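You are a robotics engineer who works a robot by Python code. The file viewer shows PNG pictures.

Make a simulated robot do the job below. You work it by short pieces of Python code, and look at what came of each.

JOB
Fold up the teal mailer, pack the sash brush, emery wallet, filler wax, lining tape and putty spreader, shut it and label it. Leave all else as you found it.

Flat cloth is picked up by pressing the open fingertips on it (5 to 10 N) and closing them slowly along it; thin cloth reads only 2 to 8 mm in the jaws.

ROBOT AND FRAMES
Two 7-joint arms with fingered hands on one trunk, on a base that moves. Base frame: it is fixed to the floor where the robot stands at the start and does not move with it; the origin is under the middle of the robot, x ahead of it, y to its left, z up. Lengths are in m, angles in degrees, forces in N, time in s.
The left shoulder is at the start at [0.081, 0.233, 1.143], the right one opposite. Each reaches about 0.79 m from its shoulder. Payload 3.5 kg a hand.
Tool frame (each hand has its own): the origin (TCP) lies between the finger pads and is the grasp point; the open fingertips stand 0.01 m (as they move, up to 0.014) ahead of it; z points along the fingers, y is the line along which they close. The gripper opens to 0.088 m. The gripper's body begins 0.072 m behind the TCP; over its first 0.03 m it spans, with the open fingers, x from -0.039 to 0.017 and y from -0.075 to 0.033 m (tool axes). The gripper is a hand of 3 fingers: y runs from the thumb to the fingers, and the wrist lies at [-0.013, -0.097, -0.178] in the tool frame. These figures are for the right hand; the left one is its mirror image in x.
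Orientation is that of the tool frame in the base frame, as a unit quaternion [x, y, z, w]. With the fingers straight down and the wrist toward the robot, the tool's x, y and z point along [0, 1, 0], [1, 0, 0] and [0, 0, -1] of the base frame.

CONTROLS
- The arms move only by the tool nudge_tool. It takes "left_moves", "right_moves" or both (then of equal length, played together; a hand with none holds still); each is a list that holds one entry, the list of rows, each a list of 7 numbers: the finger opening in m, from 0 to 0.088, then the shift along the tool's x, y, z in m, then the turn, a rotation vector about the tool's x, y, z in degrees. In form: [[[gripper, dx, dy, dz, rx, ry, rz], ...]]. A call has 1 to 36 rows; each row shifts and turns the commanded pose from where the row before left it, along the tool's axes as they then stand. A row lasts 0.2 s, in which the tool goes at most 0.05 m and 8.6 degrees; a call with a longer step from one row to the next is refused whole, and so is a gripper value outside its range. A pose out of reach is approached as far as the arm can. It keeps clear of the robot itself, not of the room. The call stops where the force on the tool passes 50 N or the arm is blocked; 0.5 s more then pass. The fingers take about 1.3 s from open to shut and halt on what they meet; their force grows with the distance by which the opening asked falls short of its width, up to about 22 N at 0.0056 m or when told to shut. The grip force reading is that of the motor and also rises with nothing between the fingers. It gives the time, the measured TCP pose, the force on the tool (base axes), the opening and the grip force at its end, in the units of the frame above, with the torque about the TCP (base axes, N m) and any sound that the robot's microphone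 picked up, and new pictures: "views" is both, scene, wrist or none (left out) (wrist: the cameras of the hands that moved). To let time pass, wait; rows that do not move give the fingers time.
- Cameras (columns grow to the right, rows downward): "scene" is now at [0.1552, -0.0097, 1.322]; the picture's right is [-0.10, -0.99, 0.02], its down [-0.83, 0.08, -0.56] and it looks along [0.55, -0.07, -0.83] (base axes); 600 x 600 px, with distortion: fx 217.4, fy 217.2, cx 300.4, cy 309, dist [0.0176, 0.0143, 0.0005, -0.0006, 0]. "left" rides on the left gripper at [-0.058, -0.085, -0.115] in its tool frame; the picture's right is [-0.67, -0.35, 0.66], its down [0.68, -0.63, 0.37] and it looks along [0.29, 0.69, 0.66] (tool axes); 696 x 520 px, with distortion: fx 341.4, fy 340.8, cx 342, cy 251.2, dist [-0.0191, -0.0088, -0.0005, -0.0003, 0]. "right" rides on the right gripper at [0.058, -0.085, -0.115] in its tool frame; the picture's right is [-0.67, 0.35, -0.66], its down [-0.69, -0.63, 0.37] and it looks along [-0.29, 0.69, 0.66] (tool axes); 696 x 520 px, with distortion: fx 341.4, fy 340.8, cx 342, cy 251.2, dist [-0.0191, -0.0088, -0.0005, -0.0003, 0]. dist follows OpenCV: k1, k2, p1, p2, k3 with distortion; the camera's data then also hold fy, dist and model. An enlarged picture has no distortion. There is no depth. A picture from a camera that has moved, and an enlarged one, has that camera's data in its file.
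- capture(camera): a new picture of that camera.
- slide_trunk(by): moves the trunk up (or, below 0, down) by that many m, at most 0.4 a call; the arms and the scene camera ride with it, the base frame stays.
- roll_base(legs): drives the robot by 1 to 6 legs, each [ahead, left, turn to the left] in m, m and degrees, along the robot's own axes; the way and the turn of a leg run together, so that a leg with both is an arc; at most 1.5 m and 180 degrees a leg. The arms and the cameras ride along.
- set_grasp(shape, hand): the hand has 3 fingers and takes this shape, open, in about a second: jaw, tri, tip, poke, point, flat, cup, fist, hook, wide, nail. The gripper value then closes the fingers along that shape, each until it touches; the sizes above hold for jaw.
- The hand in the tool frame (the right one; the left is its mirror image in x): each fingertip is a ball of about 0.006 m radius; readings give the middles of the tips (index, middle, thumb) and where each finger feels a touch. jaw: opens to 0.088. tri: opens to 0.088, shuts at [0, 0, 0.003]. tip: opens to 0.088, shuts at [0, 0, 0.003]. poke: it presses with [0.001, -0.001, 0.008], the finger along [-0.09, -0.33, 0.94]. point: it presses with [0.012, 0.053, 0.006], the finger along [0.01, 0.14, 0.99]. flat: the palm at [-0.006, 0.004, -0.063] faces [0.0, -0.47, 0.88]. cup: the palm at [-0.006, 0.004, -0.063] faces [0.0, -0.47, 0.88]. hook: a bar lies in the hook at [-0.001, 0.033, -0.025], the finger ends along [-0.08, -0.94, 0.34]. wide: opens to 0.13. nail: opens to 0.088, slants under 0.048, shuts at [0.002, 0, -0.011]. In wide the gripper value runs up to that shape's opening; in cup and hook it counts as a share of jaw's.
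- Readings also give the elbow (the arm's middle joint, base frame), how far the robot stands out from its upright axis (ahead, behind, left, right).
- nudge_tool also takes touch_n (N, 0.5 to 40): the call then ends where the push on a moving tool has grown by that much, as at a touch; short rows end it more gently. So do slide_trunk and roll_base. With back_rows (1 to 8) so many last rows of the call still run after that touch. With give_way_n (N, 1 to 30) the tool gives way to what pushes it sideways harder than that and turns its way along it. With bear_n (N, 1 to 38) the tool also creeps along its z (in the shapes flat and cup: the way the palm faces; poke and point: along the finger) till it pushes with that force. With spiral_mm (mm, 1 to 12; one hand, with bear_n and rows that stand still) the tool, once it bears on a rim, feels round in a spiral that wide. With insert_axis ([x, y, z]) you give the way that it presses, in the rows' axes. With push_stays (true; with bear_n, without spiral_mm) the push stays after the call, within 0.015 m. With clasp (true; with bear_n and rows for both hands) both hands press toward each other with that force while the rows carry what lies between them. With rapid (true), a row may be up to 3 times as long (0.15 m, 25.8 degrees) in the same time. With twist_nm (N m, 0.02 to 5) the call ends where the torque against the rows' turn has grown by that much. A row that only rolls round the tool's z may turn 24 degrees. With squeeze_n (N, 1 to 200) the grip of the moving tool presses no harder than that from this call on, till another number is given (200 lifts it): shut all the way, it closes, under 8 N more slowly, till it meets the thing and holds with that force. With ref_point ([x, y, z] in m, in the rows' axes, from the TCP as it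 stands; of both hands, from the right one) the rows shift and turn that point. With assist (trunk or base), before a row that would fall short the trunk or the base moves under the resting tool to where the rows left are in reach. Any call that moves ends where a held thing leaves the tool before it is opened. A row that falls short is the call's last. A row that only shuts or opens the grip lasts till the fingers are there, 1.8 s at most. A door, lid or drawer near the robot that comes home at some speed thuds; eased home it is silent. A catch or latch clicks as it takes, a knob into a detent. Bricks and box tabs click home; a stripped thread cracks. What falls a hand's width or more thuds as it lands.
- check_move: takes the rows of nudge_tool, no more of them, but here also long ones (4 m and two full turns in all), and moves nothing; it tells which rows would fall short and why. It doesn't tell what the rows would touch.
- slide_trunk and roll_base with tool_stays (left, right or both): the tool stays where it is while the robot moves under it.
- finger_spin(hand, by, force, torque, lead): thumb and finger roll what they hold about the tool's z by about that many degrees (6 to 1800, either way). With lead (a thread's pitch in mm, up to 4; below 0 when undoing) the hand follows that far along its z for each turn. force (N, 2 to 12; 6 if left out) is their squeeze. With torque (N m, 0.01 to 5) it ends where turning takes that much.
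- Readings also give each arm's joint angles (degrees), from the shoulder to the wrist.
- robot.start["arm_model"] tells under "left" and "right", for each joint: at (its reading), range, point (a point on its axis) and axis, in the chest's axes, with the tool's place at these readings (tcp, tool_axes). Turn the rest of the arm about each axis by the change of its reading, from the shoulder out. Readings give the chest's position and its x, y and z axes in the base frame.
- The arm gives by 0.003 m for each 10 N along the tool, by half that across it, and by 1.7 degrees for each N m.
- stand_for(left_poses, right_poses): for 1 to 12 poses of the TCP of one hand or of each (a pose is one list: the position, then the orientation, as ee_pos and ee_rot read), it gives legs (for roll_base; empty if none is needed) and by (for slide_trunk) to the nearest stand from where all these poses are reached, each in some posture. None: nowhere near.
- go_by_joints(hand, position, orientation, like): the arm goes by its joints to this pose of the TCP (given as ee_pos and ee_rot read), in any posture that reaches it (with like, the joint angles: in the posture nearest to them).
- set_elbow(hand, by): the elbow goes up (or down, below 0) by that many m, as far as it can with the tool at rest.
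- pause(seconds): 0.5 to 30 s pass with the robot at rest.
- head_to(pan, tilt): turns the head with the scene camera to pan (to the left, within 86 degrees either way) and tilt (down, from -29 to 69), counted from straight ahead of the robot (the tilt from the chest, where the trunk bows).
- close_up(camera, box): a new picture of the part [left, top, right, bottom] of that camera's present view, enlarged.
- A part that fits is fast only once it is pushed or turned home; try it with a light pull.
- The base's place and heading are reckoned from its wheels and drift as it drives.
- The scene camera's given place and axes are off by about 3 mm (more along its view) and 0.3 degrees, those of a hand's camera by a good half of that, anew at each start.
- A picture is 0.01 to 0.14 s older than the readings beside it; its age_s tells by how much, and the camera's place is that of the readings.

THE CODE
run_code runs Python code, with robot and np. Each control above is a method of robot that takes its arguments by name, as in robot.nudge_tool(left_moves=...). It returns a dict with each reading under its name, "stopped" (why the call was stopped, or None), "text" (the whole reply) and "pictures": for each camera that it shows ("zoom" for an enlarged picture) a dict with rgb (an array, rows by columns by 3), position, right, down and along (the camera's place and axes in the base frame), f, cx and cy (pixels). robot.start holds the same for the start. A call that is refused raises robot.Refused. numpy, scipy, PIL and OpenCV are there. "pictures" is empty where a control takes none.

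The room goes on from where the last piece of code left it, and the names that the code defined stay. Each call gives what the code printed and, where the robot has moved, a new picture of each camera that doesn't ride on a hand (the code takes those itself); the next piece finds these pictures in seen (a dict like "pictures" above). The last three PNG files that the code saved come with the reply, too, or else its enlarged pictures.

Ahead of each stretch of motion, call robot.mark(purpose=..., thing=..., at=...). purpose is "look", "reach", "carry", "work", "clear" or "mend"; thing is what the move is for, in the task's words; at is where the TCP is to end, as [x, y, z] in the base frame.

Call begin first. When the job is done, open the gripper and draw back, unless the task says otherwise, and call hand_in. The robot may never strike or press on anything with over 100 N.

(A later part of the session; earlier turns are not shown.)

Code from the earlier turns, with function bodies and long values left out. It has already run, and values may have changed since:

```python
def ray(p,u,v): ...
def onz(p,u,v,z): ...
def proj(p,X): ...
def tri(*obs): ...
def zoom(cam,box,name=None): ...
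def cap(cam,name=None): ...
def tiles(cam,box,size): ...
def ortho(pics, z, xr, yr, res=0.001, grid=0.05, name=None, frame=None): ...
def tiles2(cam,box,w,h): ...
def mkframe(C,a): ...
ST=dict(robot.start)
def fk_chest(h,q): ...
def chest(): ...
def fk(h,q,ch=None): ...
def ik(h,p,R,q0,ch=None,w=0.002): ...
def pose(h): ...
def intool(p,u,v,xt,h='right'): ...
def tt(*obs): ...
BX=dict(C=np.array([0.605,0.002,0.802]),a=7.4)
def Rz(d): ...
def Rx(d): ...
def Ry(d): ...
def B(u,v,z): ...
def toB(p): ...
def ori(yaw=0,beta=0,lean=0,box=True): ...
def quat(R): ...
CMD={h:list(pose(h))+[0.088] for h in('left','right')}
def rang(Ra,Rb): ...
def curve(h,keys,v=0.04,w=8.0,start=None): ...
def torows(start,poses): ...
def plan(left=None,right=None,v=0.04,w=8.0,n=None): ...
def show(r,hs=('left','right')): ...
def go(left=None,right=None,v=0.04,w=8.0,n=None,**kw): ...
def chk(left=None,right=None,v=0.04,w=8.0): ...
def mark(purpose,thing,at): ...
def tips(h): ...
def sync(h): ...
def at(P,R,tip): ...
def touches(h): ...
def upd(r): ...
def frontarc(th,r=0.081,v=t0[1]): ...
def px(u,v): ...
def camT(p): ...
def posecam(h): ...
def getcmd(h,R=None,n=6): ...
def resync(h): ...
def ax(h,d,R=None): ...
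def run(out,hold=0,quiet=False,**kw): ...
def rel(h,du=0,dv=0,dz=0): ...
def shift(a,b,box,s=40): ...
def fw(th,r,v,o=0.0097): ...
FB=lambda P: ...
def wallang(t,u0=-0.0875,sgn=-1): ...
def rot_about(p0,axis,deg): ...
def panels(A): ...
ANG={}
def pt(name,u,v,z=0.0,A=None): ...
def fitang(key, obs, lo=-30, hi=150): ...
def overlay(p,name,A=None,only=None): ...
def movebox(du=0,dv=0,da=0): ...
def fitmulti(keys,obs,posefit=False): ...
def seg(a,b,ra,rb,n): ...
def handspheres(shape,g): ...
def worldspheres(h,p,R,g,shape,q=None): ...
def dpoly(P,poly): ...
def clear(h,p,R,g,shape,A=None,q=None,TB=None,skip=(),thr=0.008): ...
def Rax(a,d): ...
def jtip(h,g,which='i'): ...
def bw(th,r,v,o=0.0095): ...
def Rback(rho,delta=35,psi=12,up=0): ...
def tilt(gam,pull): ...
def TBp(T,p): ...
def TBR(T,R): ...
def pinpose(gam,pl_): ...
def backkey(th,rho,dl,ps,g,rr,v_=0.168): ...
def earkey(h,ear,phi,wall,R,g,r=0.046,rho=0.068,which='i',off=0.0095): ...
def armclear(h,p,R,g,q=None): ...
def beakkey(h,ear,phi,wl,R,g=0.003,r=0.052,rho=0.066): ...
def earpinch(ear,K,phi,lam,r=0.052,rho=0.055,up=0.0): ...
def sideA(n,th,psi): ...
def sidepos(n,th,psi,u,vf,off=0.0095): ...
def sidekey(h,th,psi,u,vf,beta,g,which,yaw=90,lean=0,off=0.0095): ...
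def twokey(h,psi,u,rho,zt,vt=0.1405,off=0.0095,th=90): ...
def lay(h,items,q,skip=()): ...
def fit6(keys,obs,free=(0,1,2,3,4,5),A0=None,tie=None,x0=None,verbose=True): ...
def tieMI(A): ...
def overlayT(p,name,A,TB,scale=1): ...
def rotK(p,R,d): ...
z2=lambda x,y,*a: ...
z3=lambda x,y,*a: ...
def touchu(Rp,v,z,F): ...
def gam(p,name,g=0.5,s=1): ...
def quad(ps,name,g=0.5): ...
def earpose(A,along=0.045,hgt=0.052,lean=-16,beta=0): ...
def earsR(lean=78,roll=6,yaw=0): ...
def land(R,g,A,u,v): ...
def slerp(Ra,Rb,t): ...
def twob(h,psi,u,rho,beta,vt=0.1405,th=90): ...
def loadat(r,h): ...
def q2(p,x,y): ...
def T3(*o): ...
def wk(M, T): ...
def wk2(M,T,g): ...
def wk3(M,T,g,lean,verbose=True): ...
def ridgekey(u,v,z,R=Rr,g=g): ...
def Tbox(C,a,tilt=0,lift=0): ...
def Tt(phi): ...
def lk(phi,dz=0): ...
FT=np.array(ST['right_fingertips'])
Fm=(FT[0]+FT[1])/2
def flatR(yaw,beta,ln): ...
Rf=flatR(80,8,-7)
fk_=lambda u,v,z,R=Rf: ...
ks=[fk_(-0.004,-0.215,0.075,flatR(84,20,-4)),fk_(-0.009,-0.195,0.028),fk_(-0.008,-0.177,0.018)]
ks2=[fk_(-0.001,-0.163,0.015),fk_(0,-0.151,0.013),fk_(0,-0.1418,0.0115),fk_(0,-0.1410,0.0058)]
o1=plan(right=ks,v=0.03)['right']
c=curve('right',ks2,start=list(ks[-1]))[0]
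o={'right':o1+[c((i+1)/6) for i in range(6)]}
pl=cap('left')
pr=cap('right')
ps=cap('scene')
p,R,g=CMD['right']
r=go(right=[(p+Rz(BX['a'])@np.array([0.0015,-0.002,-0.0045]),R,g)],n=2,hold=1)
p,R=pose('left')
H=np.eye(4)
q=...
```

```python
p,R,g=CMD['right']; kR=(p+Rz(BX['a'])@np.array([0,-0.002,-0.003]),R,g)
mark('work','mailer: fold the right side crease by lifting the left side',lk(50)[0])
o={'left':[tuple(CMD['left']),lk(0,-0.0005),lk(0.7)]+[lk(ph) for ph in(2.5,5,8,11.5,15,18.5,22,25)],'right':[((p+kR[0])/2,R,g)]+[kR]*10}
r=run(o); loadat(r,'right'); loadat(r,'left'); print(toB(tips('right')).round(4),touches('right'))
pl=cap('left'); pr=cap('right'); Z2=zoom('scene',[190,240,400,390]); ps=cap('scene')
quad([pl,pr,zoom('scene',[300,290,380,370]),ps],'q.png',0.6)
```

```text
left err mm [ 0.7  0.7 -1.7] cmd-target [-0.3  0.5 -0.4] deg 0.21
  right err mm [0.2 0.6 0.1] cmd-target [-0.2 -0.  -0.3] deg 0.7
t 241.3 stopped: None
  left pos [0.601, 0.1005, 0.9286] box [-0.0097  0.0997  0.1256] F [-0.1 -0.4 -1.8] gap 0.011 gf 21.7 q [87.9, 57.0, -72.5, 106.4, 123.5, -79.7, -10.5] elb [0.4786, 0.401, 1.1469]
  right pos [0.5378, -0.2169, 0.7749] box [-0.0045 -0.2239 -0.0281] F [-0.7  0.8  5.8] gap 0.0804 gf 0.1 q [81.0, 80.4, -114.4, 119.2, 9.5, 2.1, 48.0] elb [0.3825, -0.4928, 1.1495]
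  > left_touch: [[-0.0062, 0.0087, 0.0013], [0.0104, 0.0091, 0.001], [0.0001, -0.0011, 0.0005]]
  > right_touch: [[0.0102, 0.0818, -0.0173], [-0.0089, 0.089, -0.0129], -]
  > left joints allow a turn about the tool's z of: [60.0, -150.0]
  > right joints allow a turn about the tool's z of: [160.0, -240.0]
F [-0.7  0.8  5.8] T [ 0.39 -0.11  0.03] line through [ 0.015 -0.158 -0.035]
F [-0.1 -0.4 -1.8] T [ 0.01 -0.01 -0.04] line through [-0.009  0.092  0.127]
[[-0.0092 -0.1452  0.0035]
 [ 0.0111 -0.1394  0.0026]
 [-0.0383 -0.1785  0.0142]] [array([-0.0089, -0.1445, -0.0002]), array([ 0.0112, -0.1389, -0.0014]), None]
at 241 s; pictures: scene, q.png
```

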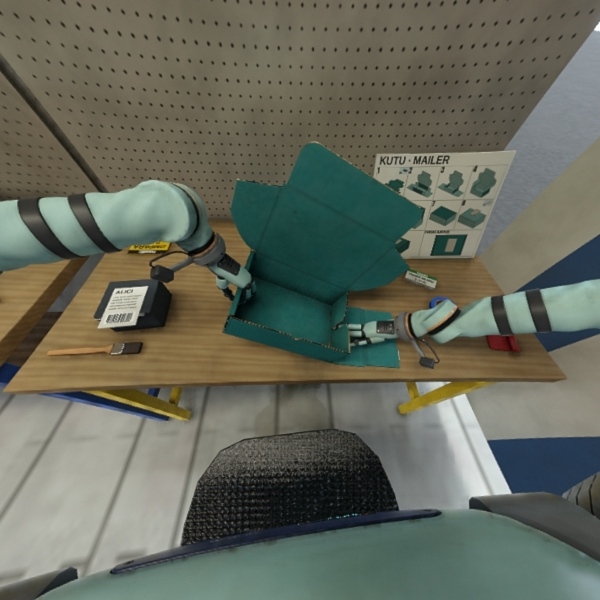

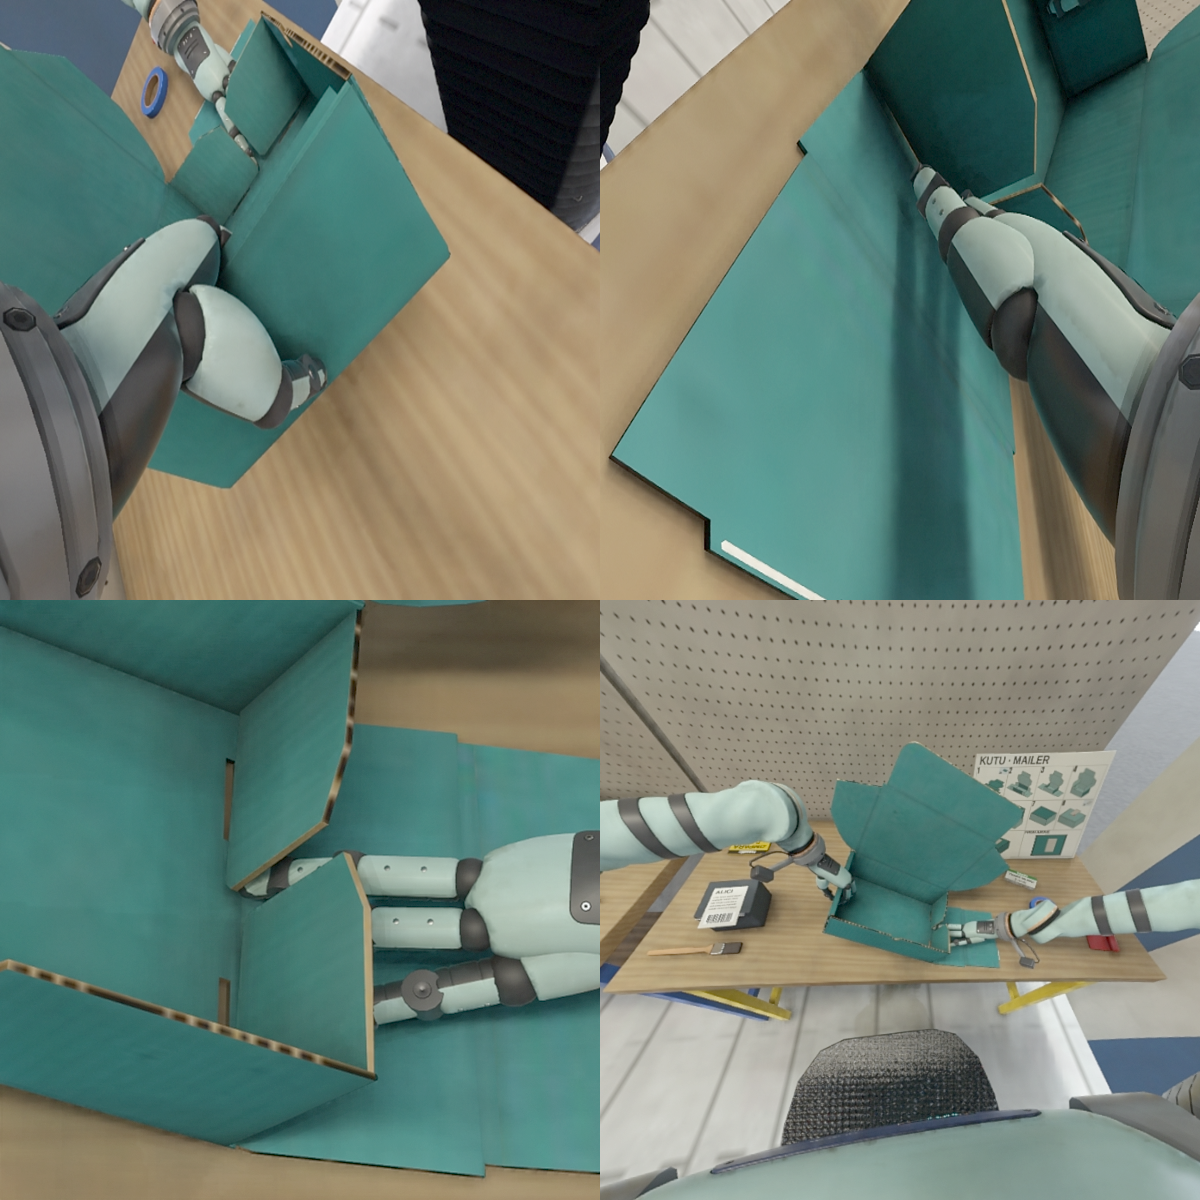

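```python
W=worldspheres('right',*pose('right'),0.088,'jaw',np.array(ST['right_joint angles']))
for ph in (40,53):
    TBt=np.linalg.inv(Tbox(BX['C'],BX['a']))@Tt(ph)
    c=[x for x in clear('right',*pose('right'),0.088,'jaw',q=np.array(ST['right_joint angles']),TB=TBt,thr=0.04,skip=('OR','MR','IR','table')) if x[1] in('wrist','cam','fore','flange','palm')]
    print(ph,c,[ (Tt(ph)@np.r_[pt('WR',u,v),1])[:3].round(3).tolist() for u,v in((0.21,-0.176),(0.243,-0.194),(0.307,-0.194))],(Tt(ph)@np.r_[pt('tuck',0.41,-0.115),1])[:3].round(3))
o={'left':[lk(ph,0.001) for ph in(28.5,32,36,40,44,47.5,50.5,53)]}
r=run(o); loadat(r,'right'); loadat(r,'left'); print(toB(tips('right')).round(4),touches('right'))
pl=cap('left'); pr=cap('right'); Z2=zoom('scene',[190,240,400,390]); ps=cap('scene')
quad([pl,pr,zoom('scene',[300,290,380,370]),ps],'q.png',0.6)
```

```text
40 [(9.1, 'palm', 'FR'), (20.2, 'palm', 'KR')] [[0.62, -0.256, 0.867], [0.612, -0.29, 0.881], [0.604, -0.33, 0.93]] [ 0.602 -0.336  1.06 ]
53 [(18.1, 'palm', 'FR'), (22.6, 'palm', 'KR')] [[0.617, -0.267, 0.841], [0.609, -0.304, 0.846], [0.598, -0.354, 0.885]] [ 0.591 -0.388  1.009]
  left err mm [-0.1  0.1  0.7] cmd-target [-0.7  0.4 -0.3] deg 0.1
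t 243.4 stopped: None
  left pos [0.5816, 0.0145, 1.0257] box [-0.0105  0.0116  0.2227] F [ 1.3  1.5 -0.1] gap 0.0112 gf 21.8 q [118.8, 33.4, -86.3, 93.5, 139.3, -104.2, 15.9] elb [0.5042, 0.2425, 1.2564]
  > left_touch: [[-0.0064, 0.0078, 0.0015], [0.0094, 0.0084, 0.0009], [0.0002, -0.0008, 0.0007]]
  > right_touch: [[0.0099, 0.08, -0.0155], [-0.0091, 0.0887, -0.0128], -]
  > left joints allow a turn about the tool's z of: [30.0, -100.0]
F [-1.2 -0.4  6. ] T [ 0.49 -0.1   0.08] line through [ 0.011 -0.142 -0.018]
F [ 1.3  1.5 -0.1] T [0.03 0.02 0.01] line through [-0.006  0.008  0.218]
[[-0.0093 -0.1448  0.0061]
 [ 0.0098 -0.1375  0.0044]
 [-0.0383 -0.1782  0.0166]] [array([-0.0086, -0.1456,  0.0003]), array([ 0.0113, -0.1387,  0.001 ]), None]
at 243 s; pictures: scene, q.png
```

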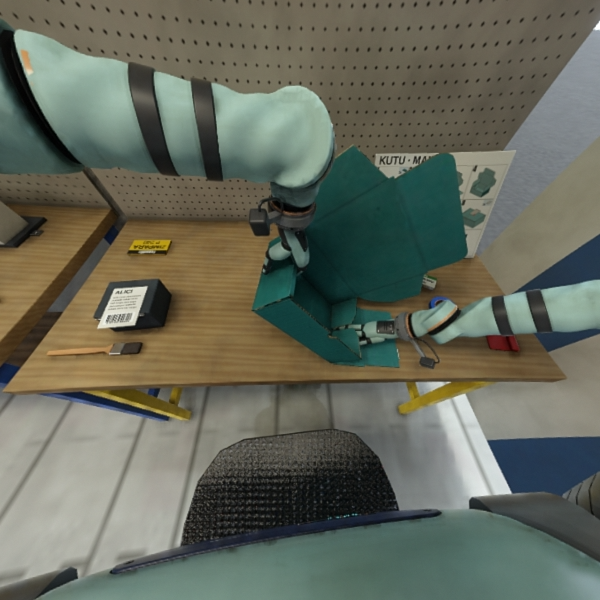

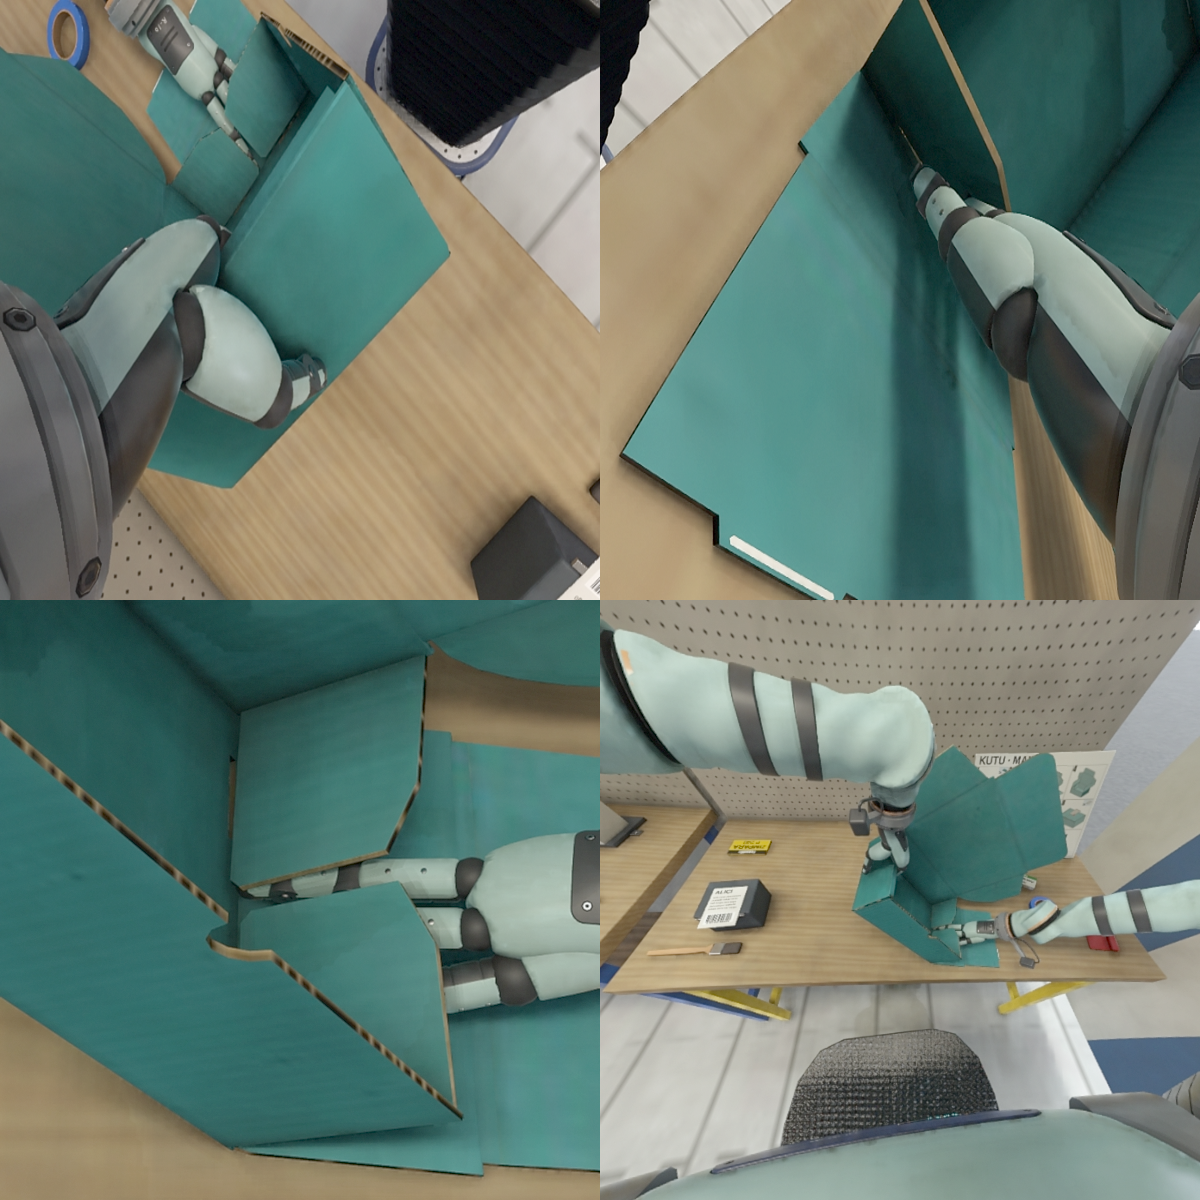

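```python
chk(left=[lk(ph,0.001) for ph in (57,61)])
o={'left':[lk(ph,0.001) for ph in(56.5,59.5,61,60,57,53,48,43,38,34,32)]}
r=run(o,hold=1); loadat(r,'right'); loadat(r,'left'); print(toB(tips('right')).round(4),touches('right'))
pl=cap('left'); pr=cap('right'); Z2=zoom('scene',[190,240,400,390]); ps=cap('scene')
quad([pl,pr,zoom('scene',[300,290,380,370]),ps],'q.png',0.6)
```

```text
1 rows: every row is in reach
left fingertips at the last pose, as now bent (base frame): [[0.569, -0.021, 1.032], [0.584, -0.026, 1.034], [0.575, -0.013, 1.046]]
  left err mm [ 0.4 -0.2 -0.9] cmd-target [0.2 0.2 0.2] deg 0.55
t 246.2 stopped: None
  left pos [0.5969, 0.0827, 0.9577] box [-0.0099  0.0815  0.1547] F [-0.3 -0.5 -1.4] gap 0.0115 gf 21.6 q [96.2, 53.1, -75.7, 106.3, 125.1, -86.0, -1.4] elb [0.4875, 0.3704, 1.1792]
  > left_touch: [[-0.0073, 0.0077, 0.0017], [0.0095, 0.0085, 0.001], [-0.0007, -0.002, 0.0006]]
  > right_touch: [[0.0097, 0.0809, -0.0163], [-0.0087, 0.0894, -0.0126], -]
  > left joints allow a turn about the tool's z of: [50.0, -140.0]
F [-0.5 -1.2  6.5] T [ 0.49 -0.06 -0.02] line through [ 0.005 -0.15  -0.011]
F [-0.3 -0.5 -1.4] T [ 0.03  0.03 -0.01] line through [0.008 0.065 0.156]
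[[-0.0083 -0.1451  0.005 ]
 [ 0.0111 -0.1389  0.0058]
 [-0.0382 -0.1782  0.017 ]] [array([-0.0083, -0.1448,  0.0017]), array([ 0.0111, -0.138 ,  0.0013]), None]
at 246 s; pictures: scene, q.png
```

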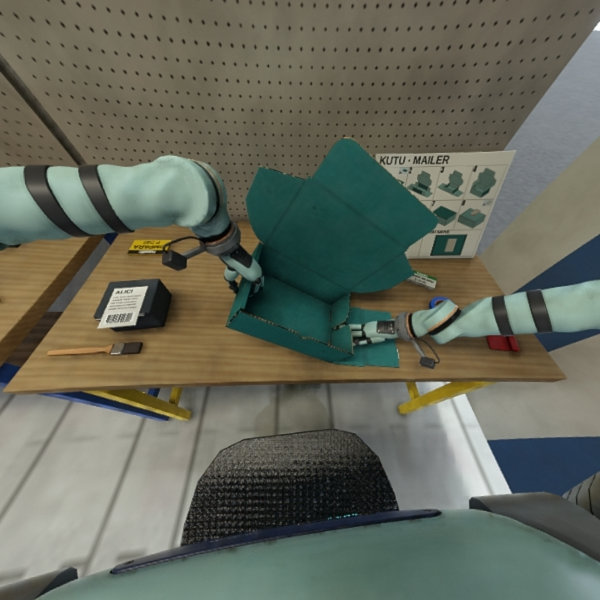

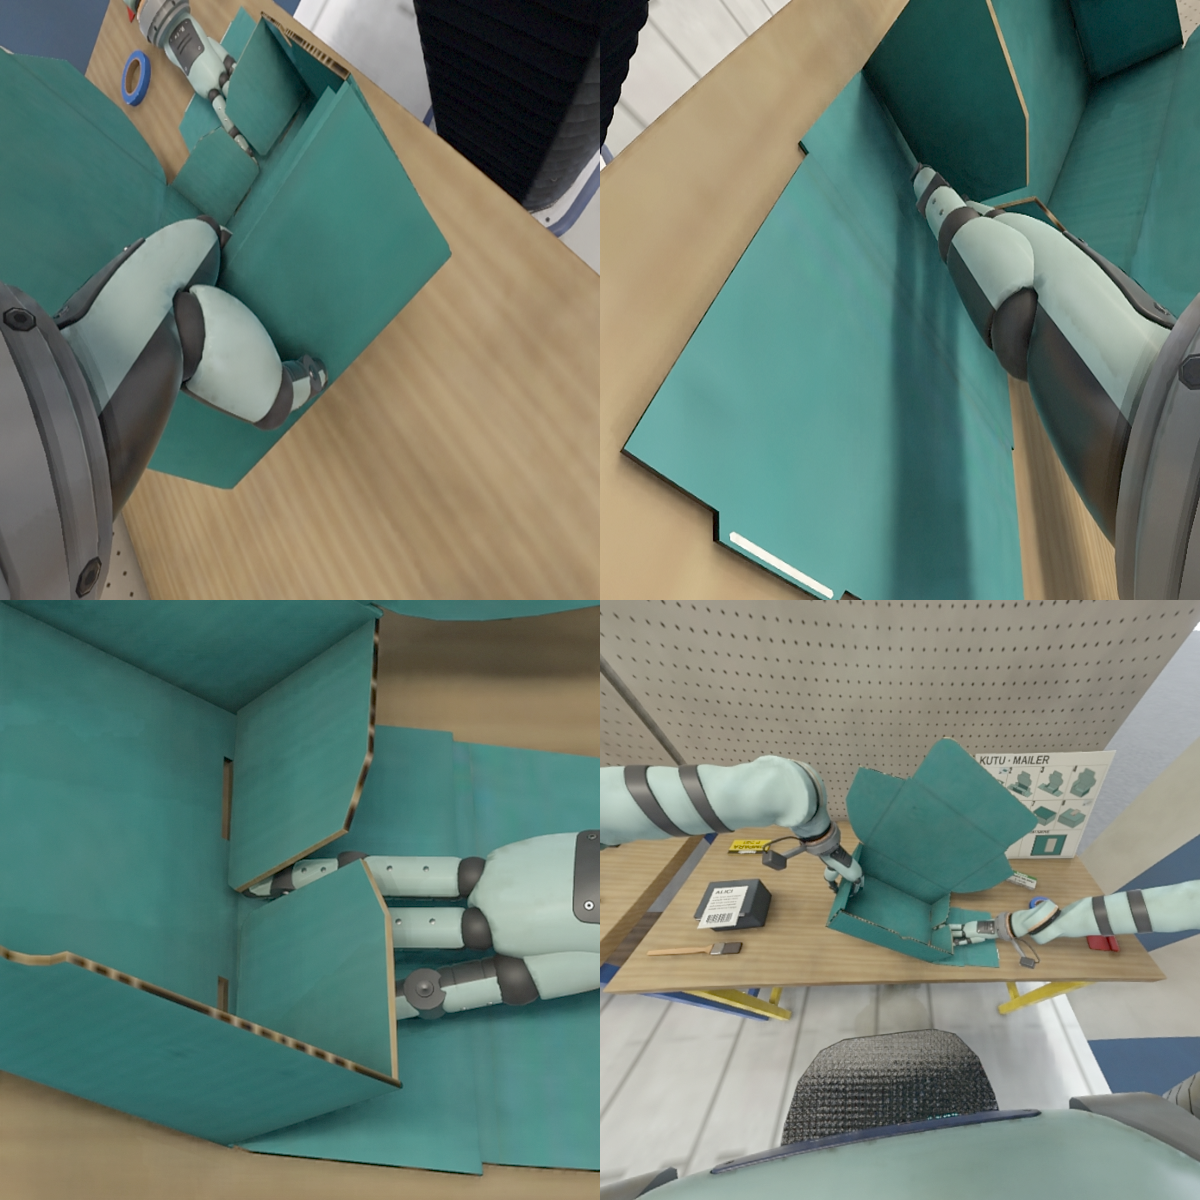

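```python
Fm=np.array(ST['right_fingertips'])[:2].mean(0)
fk_=lambda u,v,z,R=Rf:(at(B(u,v,z),R,Fm),R,0.088)
kr=[fk_(0,-0.148,0.017),fk_(0,-0.18,0.06,flatR(82,16,-5)),fk_(0,-0.225,0.115,flatR(86,28,-3)),(B(0,-0.315,0.085),ori(90,38),0.088)]
chk(right=kr)
orr=plan(right=kr,n=9)['right']; 
phs=[32,32,31.5,30,27,23,18,13,8,4,1.2,0]
o={'left':[lk(ph,-0.0012 if ph==0 else 0) for ph in phs],'right':orr+[orr[-1]]*(len(phs)-len(orr))}
mark('work','mailer: lay it flat and go under the raised right panel',kr[-1][0])
r=run(o); loadat(r,'left')
r=upd(robot.set_grasp(shape='jaw',hand='right'))
pl=cap('left'); pr=cap('right'); Z2=zoom('scene',[190,240,400,390]); ps=cap('scene')
quad([pl,pr,zoom('scene',[300,290,380,370]),ps],'q.png',0.6); gam(Z2,'z2.png',0.6,2)
```

```text
5 rows: every row is in reach
right fingertips at the last pose, as now bent (base frame): [[0.524, -0.254, 0.954], [0.545, -0.25, 0.955], [0.493, -0.286, 0.948]]
  left err mm [-0.6  0.9  1.6] cmd-target [0.2 0.1 0.1] deg 0.26
  right err mm [-0.1  0.1  0.5] cmd-target [0.4 0.6 0. ] deg 0.22
t 249.1 stopped: None
  left pos [0.6067, 0.133, 0.8208] box [-0.011   0.1327  0.0178] F [-0.9 -1.2  4.5] gap 0.0115 gf 22.2 q [59.3, 58.4, -60.6, 94.5, 133.7, -64.9, -50.9] elb [0.424, 0.4418, 1.0391]
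  right pos [0.5229, -0.3068, 0.8885] box [-0.0001 -0.3149  0.0855] F [ 0.   0.7 -0.2] gap 0.0803 gf 0.0 q [76.8, 97.8, -111.2, 104.1, -2.1, 68.9, 23.6] elb [0.3033, -0.5216, 1.182]
  > left_touch: [[-0.0061, 0.0069, 0.0016], [0.0088, 0.0084, 0.0009], [0.0002, -0.0022, 0.0012]]
  > left joints allow a turn about the tool's z of: [200.0, -40.0]
  > right joints allow a turn about the tool's z of: [70.0, -250.0]
F [-0.9 -1.2  4.5] T [ 0.13 -0.01 -0.01] line through [-0.008  0.158  0.025]
at 250 s; pictures: scene, q.png, z2.png
```

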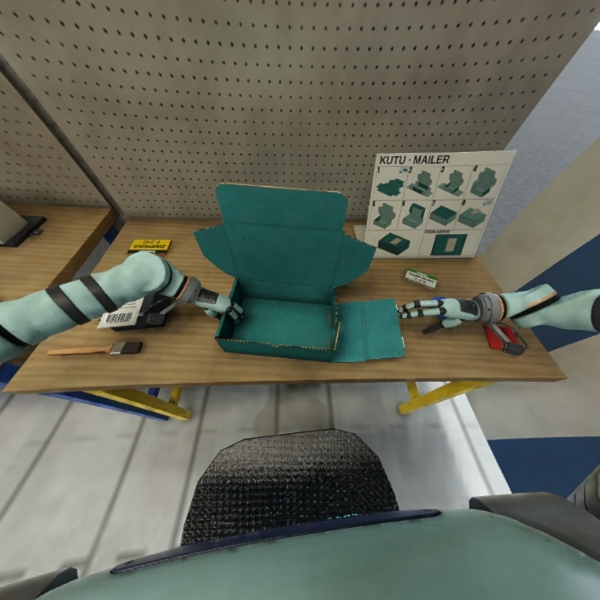

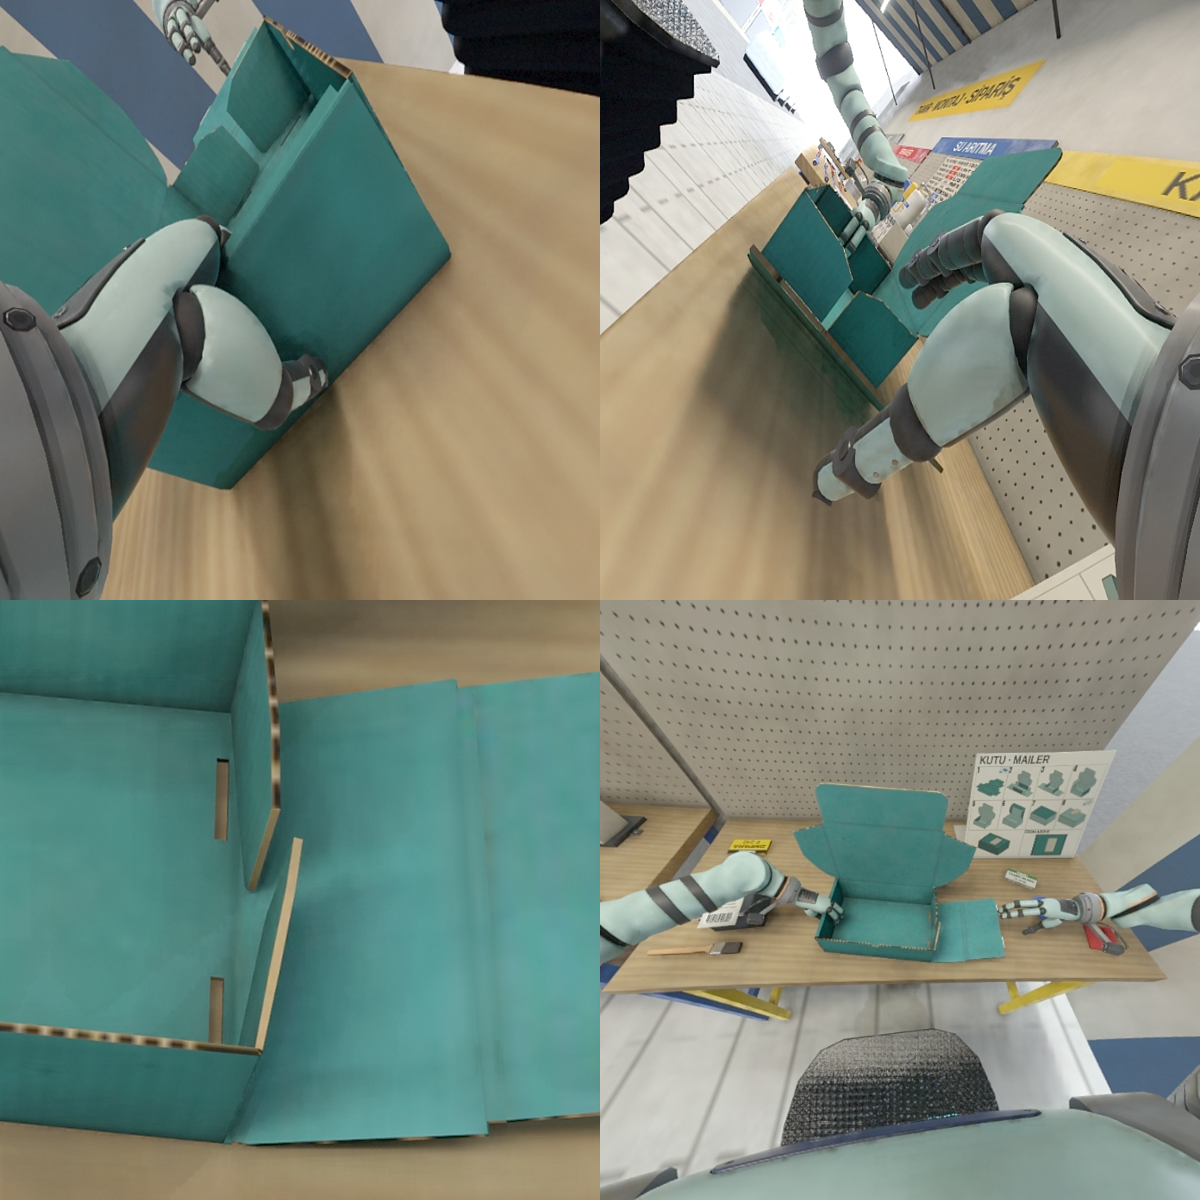

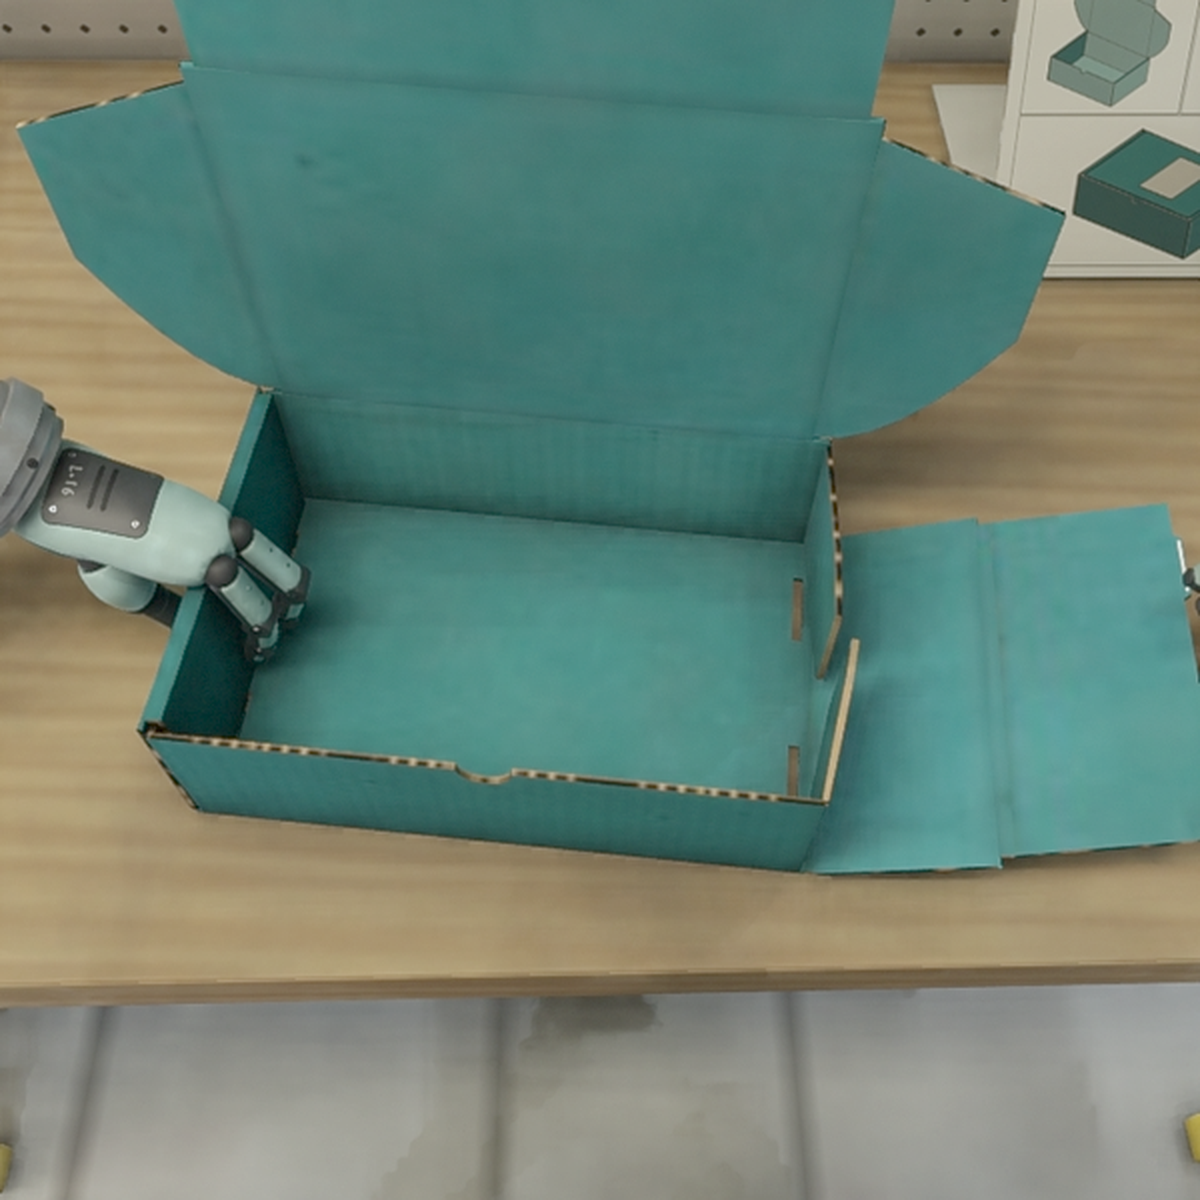

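```python
obs=[z2(1001,866,'OR',-0.0875,-0.215),z2(976,518,'OR',0.0875,-0.215),z2(1166,505,'IR',0.081,-0.299),
 z2(201,810,'F',-0.0875,0.13,-0.003),z2(826,802,'F',-0.168,-0.13,-0.0015),z2(150,735,'F',-0.168,0.13,-0.0015),z2(828,440,'K',0.168,-0.13),z2(803,542,'K',0.089,-0.129),z2(305,498,'K',0.089,0.125),
 z2(820,678,'KR',0.093,-0.212,-0.0015),z2(838,616,'KR',0.15,-0.212,-0.0015),z2(855,640,'FR',-0.15,-0.212,-0.0015),z2(182,66,'lid',0.338,0.122),z2(882,120,'lid',0.338,-0.122),z2(1063,214,'WR',0.307,-0.194)]
A0=dict(ANG); A0['OR']=20; A0['IR']=0
A,TB=fit6(['F','K','KR','FR','lid','WR','OR','IR'],obs,free=(0,1,3,5),A0=A0)
for e in('FR','KR'):
    s=-1 if e=='FR' else 1
    print(e,pt(e,s*0.0895,-0.209,-0.003,A).round(4),pt(e,s*0.093,-0.212,-0.003,A).round(4))
overlayT(pr,'ol.png',A,TB,2)
gam(zoom('right',[200,180,340,320]),'a.png',0.45)
```

```text
{'F': 88.6, 'K': 90.3, 'KR': 84.5, 'FR': 80.0, 'lid': -0.7, 'WR': 1.9, 'OR': 21.0, 'IR': 1.3} pose mm/deg [-0.1  0.3  0.   0.2  0.   0.8] 
res [[-0.2, -0.7], [-0.1, 0.5], [-1.0, 0.1], [1.0, 2.4], [-0.4, -0.3], [-1.1, -0.1], [0.3, 1.1], [-0.1, -0.4], [2.2, -0.9], [-0.3, -0.1], [0.3, -0.6], [-0.1, 0.4], [-0.5, -0.3], [-0.3, 0.0], [1.1, -0.1]]
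FR [-0.01   -0.1452  0.0024] [-0.0072 -0.1457  0.006 ]
KR [ 0.009  -0.139   0.0002] [ 0.006  -0.1393  0.0036]
at 250 s; pictures: ol.png, a.png
```

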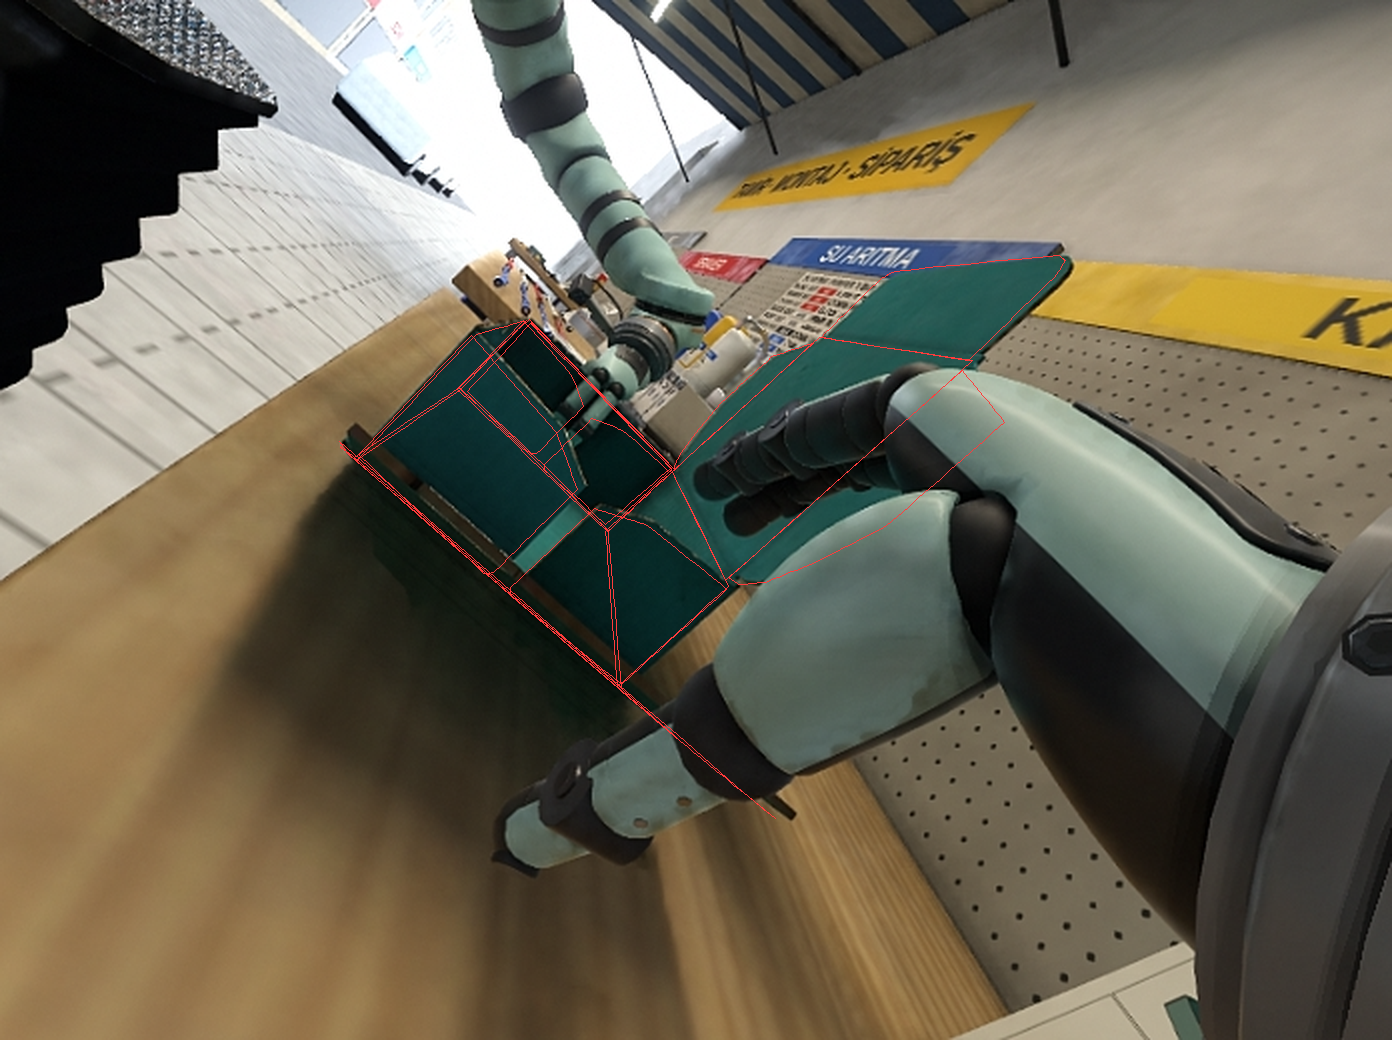

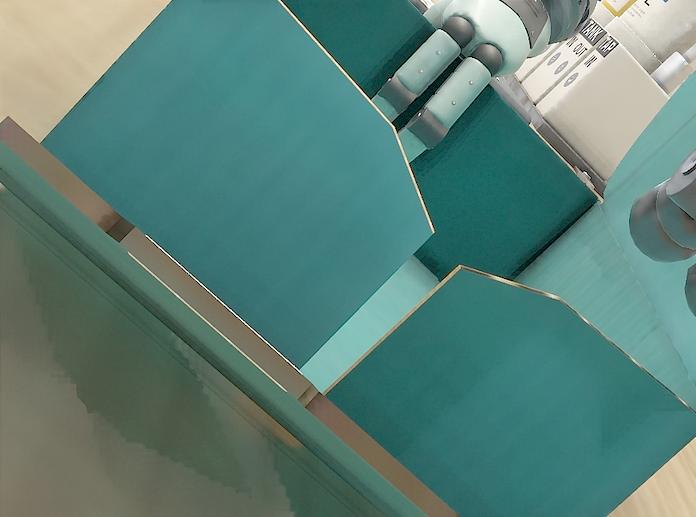

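```python
ANG.update({k:float(A[k]) for k in('F','K','KR','FR','lid','WR','OR','IR')}); movebox(TB[0,3],TB[1,3],0.7)
CMD['right'][2]=0.088
p,R,g=CMD['left']; Pp=p+R@np.array([0,0.004,0.001]); Rb=Rax(Rz(BX['a'])@[1,0,0],18)
R2=Rb@R; kl=(Pp-R2@np.array([0,0.004,0.001])+[0,0,-0.001],R2,g)
print((R2[:,2]@Rz(BX['a'])).round(3),toB(kl[0]).round(4))
q=ik('left',kl[0],kl[1],np.array(ST['left_joint angles']))[0]; print(clear('left',*kl[:2],0.006,'jaw',q=q,thr=0.004))
U=-0.008
k0=sidekey('right',10,0,U,0.305,46,0.088,'t')[0]; k1=sidekey('right',13,0,U,0.283,48,0.088,'t')[0]
for k in (k0,k1): print(toB(k[0]).round(3),clear('right',*k,'jaw',thr=0.015))
kk=[sidekey('right',th,0,U,0.282,be,0.088,'t') for th,be in((20,48),(32,46),(46,42),(60,38))]
for k,A_ in kk: print(toB(k[0]).round(3),clear('right',*k,'jaw',A=A_,thr=0.008))
chk(left=[kl],right=[k0,k1]+[k for k,_ in kk])
```

```text
box {'C': array([0.5894, 0.0013, 0.803 ]), 'a': np.float64(-11.482409330703408)}
[ 0.01   0.152 -0.988] [-0.0086  0.1313  0.0165]
[(-3.0, 'itip', 'IL'), (-3.0, 'mtip', 'IL'), (-0.2, 'tprox', 'OL'), (-0.2, 'ttip', 'OL'), (0.5, 'itip', 'FL'), (0.6, 'tprox', 'ML'), (1.8, 'mtip', 'KL'), (2.3, 'ttip', 'FL'), (3.0, 'itip', 'OL'), (3.0, 'mtip', 'OL'), (3.1, 'palm', 'IL'), (3.2, 'palm', 'ML'), (3.3, 'mtip', 'FL')]
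[-0.008 -0.27   0.057] []
[-0.008 -0.248  0.062] [(3.9, 'tmid', 'IR'), (13.4, 'tprox', 'IR')]
[-0.008 -0.243  0.08 ] [(-7.4, 'tmid', 'IR'), (-0.2, 'ttip', 'IR')]
[-0.008 -0.23   0.108] [(-8.0, 'tmid', 'IR'), (-0.2, 'ttip', 'IR')]
[-0.008 -0.206  0.135] [(-6.1, 'tmid', 'IR'), (-0.2, 'ttip', 'IR')]
[-0.008 -0.175  0.156] [(-3.1, 'tmid', 'IR'), (-0.2, 'ttip', 'IR')]
5 rows: every row is in reach
left fingertips at the last pose, as now bent (base frame): [[0.6, 0.123, 0.816], [0.615, 0.119, 0.817], [0.608, 0.137, 0.819]]
right fingertips at the last pose, as now bent (base frame): [[0.549, -0.129, 0.987], [0.563, -0.131, 0.987], [0.537, -0.207, 0.927]]
at 250 s; pictures: scene
```

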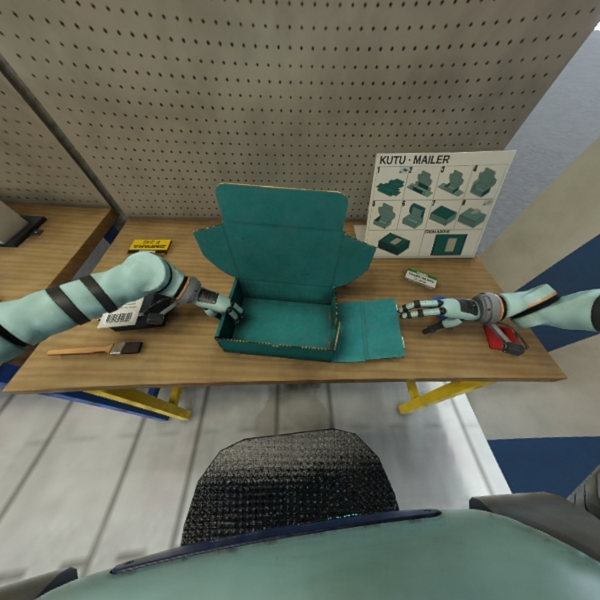

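```python
mark('work','mailer: raise the right side panel',kk[2][0][0])
o=plan(left=[kl],right=[k0,k1],n=6)
c=curve('right',[k for k,_ in kk[:3]],start=list(k1))[0]
o['right']+= [c((i+1)/9) for i in range(9)]; o['left']+=[kl]*9
r=run(o); loadat(r,'right'); loadat(r,'left'); print(touches('right'),touches('left'))
pl=cap('left'); pr=cap('right'); Z2=zoom('scene',[190,240,400,390]); ps=cap('scene')
quad([pl,pr,zoom('scene',[300,290,380,370]),ps],'q.png',0.6); gam(Z2,'z2.png',0.6,2)
```

```text
left err mm [-0.1  0.2  2.1] cmd-target [ 0.8  0.  -0.2] deg 0.57
  right err mm [-0.8  0.2  1.3] cmd-target [-0.2 -0.6 -0.4] deg 0.26
t 253.8 stopped: None
  left pos [0.607, 0.1319, 0.8216] box [-0.0087  0.1315  0.0186] F [-0.9 -0.1  4.7] gap 0.0108 gf 22.4 q [70.2, 57.0, -70.8, 100.1, 116.3, -67.2, -30.0] elb [0.4534, 0.423, 1.0731]
  right pos [0.5398, -0.1983, 0.939] box [-0.0088 -0.2054  0.136 ] F [-1.  -0.7 -0.2] gap 0.0793 gf 0.0 q [83.7, 93.8, -107.4, 118.2, 11.5, 49.4, 30.5] elb [0.3269, -0.5129, 1.1877]
  > left_touch: [[-0.0058, 0.0069, 0.0024], [0.01, 0.0083, 0.0011], [-0.0002, -0.0013, 0.0008]]
  > right_touch: [-, -, [0.001, -0.0388, -0.0167]]
  > left joints allow a turn about the tool's z of: [220.0, -130.0]
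  > right joints allow a turn about the tool's z of: [40.0, -220.0]
F [-1.  -0.7 -0.2] T [ 0.02 -0.01 -0.03] line through [ 0.005 -0.228  0.15 ]
F [-0.9 -0.1  4.7] T [-0.11 -0.01 -0.05] line through [-0.006  0.107  0.019]
[None, None, array([-0.0099, -0.2454,  0.1225])] [array([-0.014 ,  0.1247,  0.0151]), array([0.0018, 0.1241, 0.0166]), array([-0.009 ,  0.1329,  0.018 ])]
at 255 s; pictures: scene, q.png, z2.png
```

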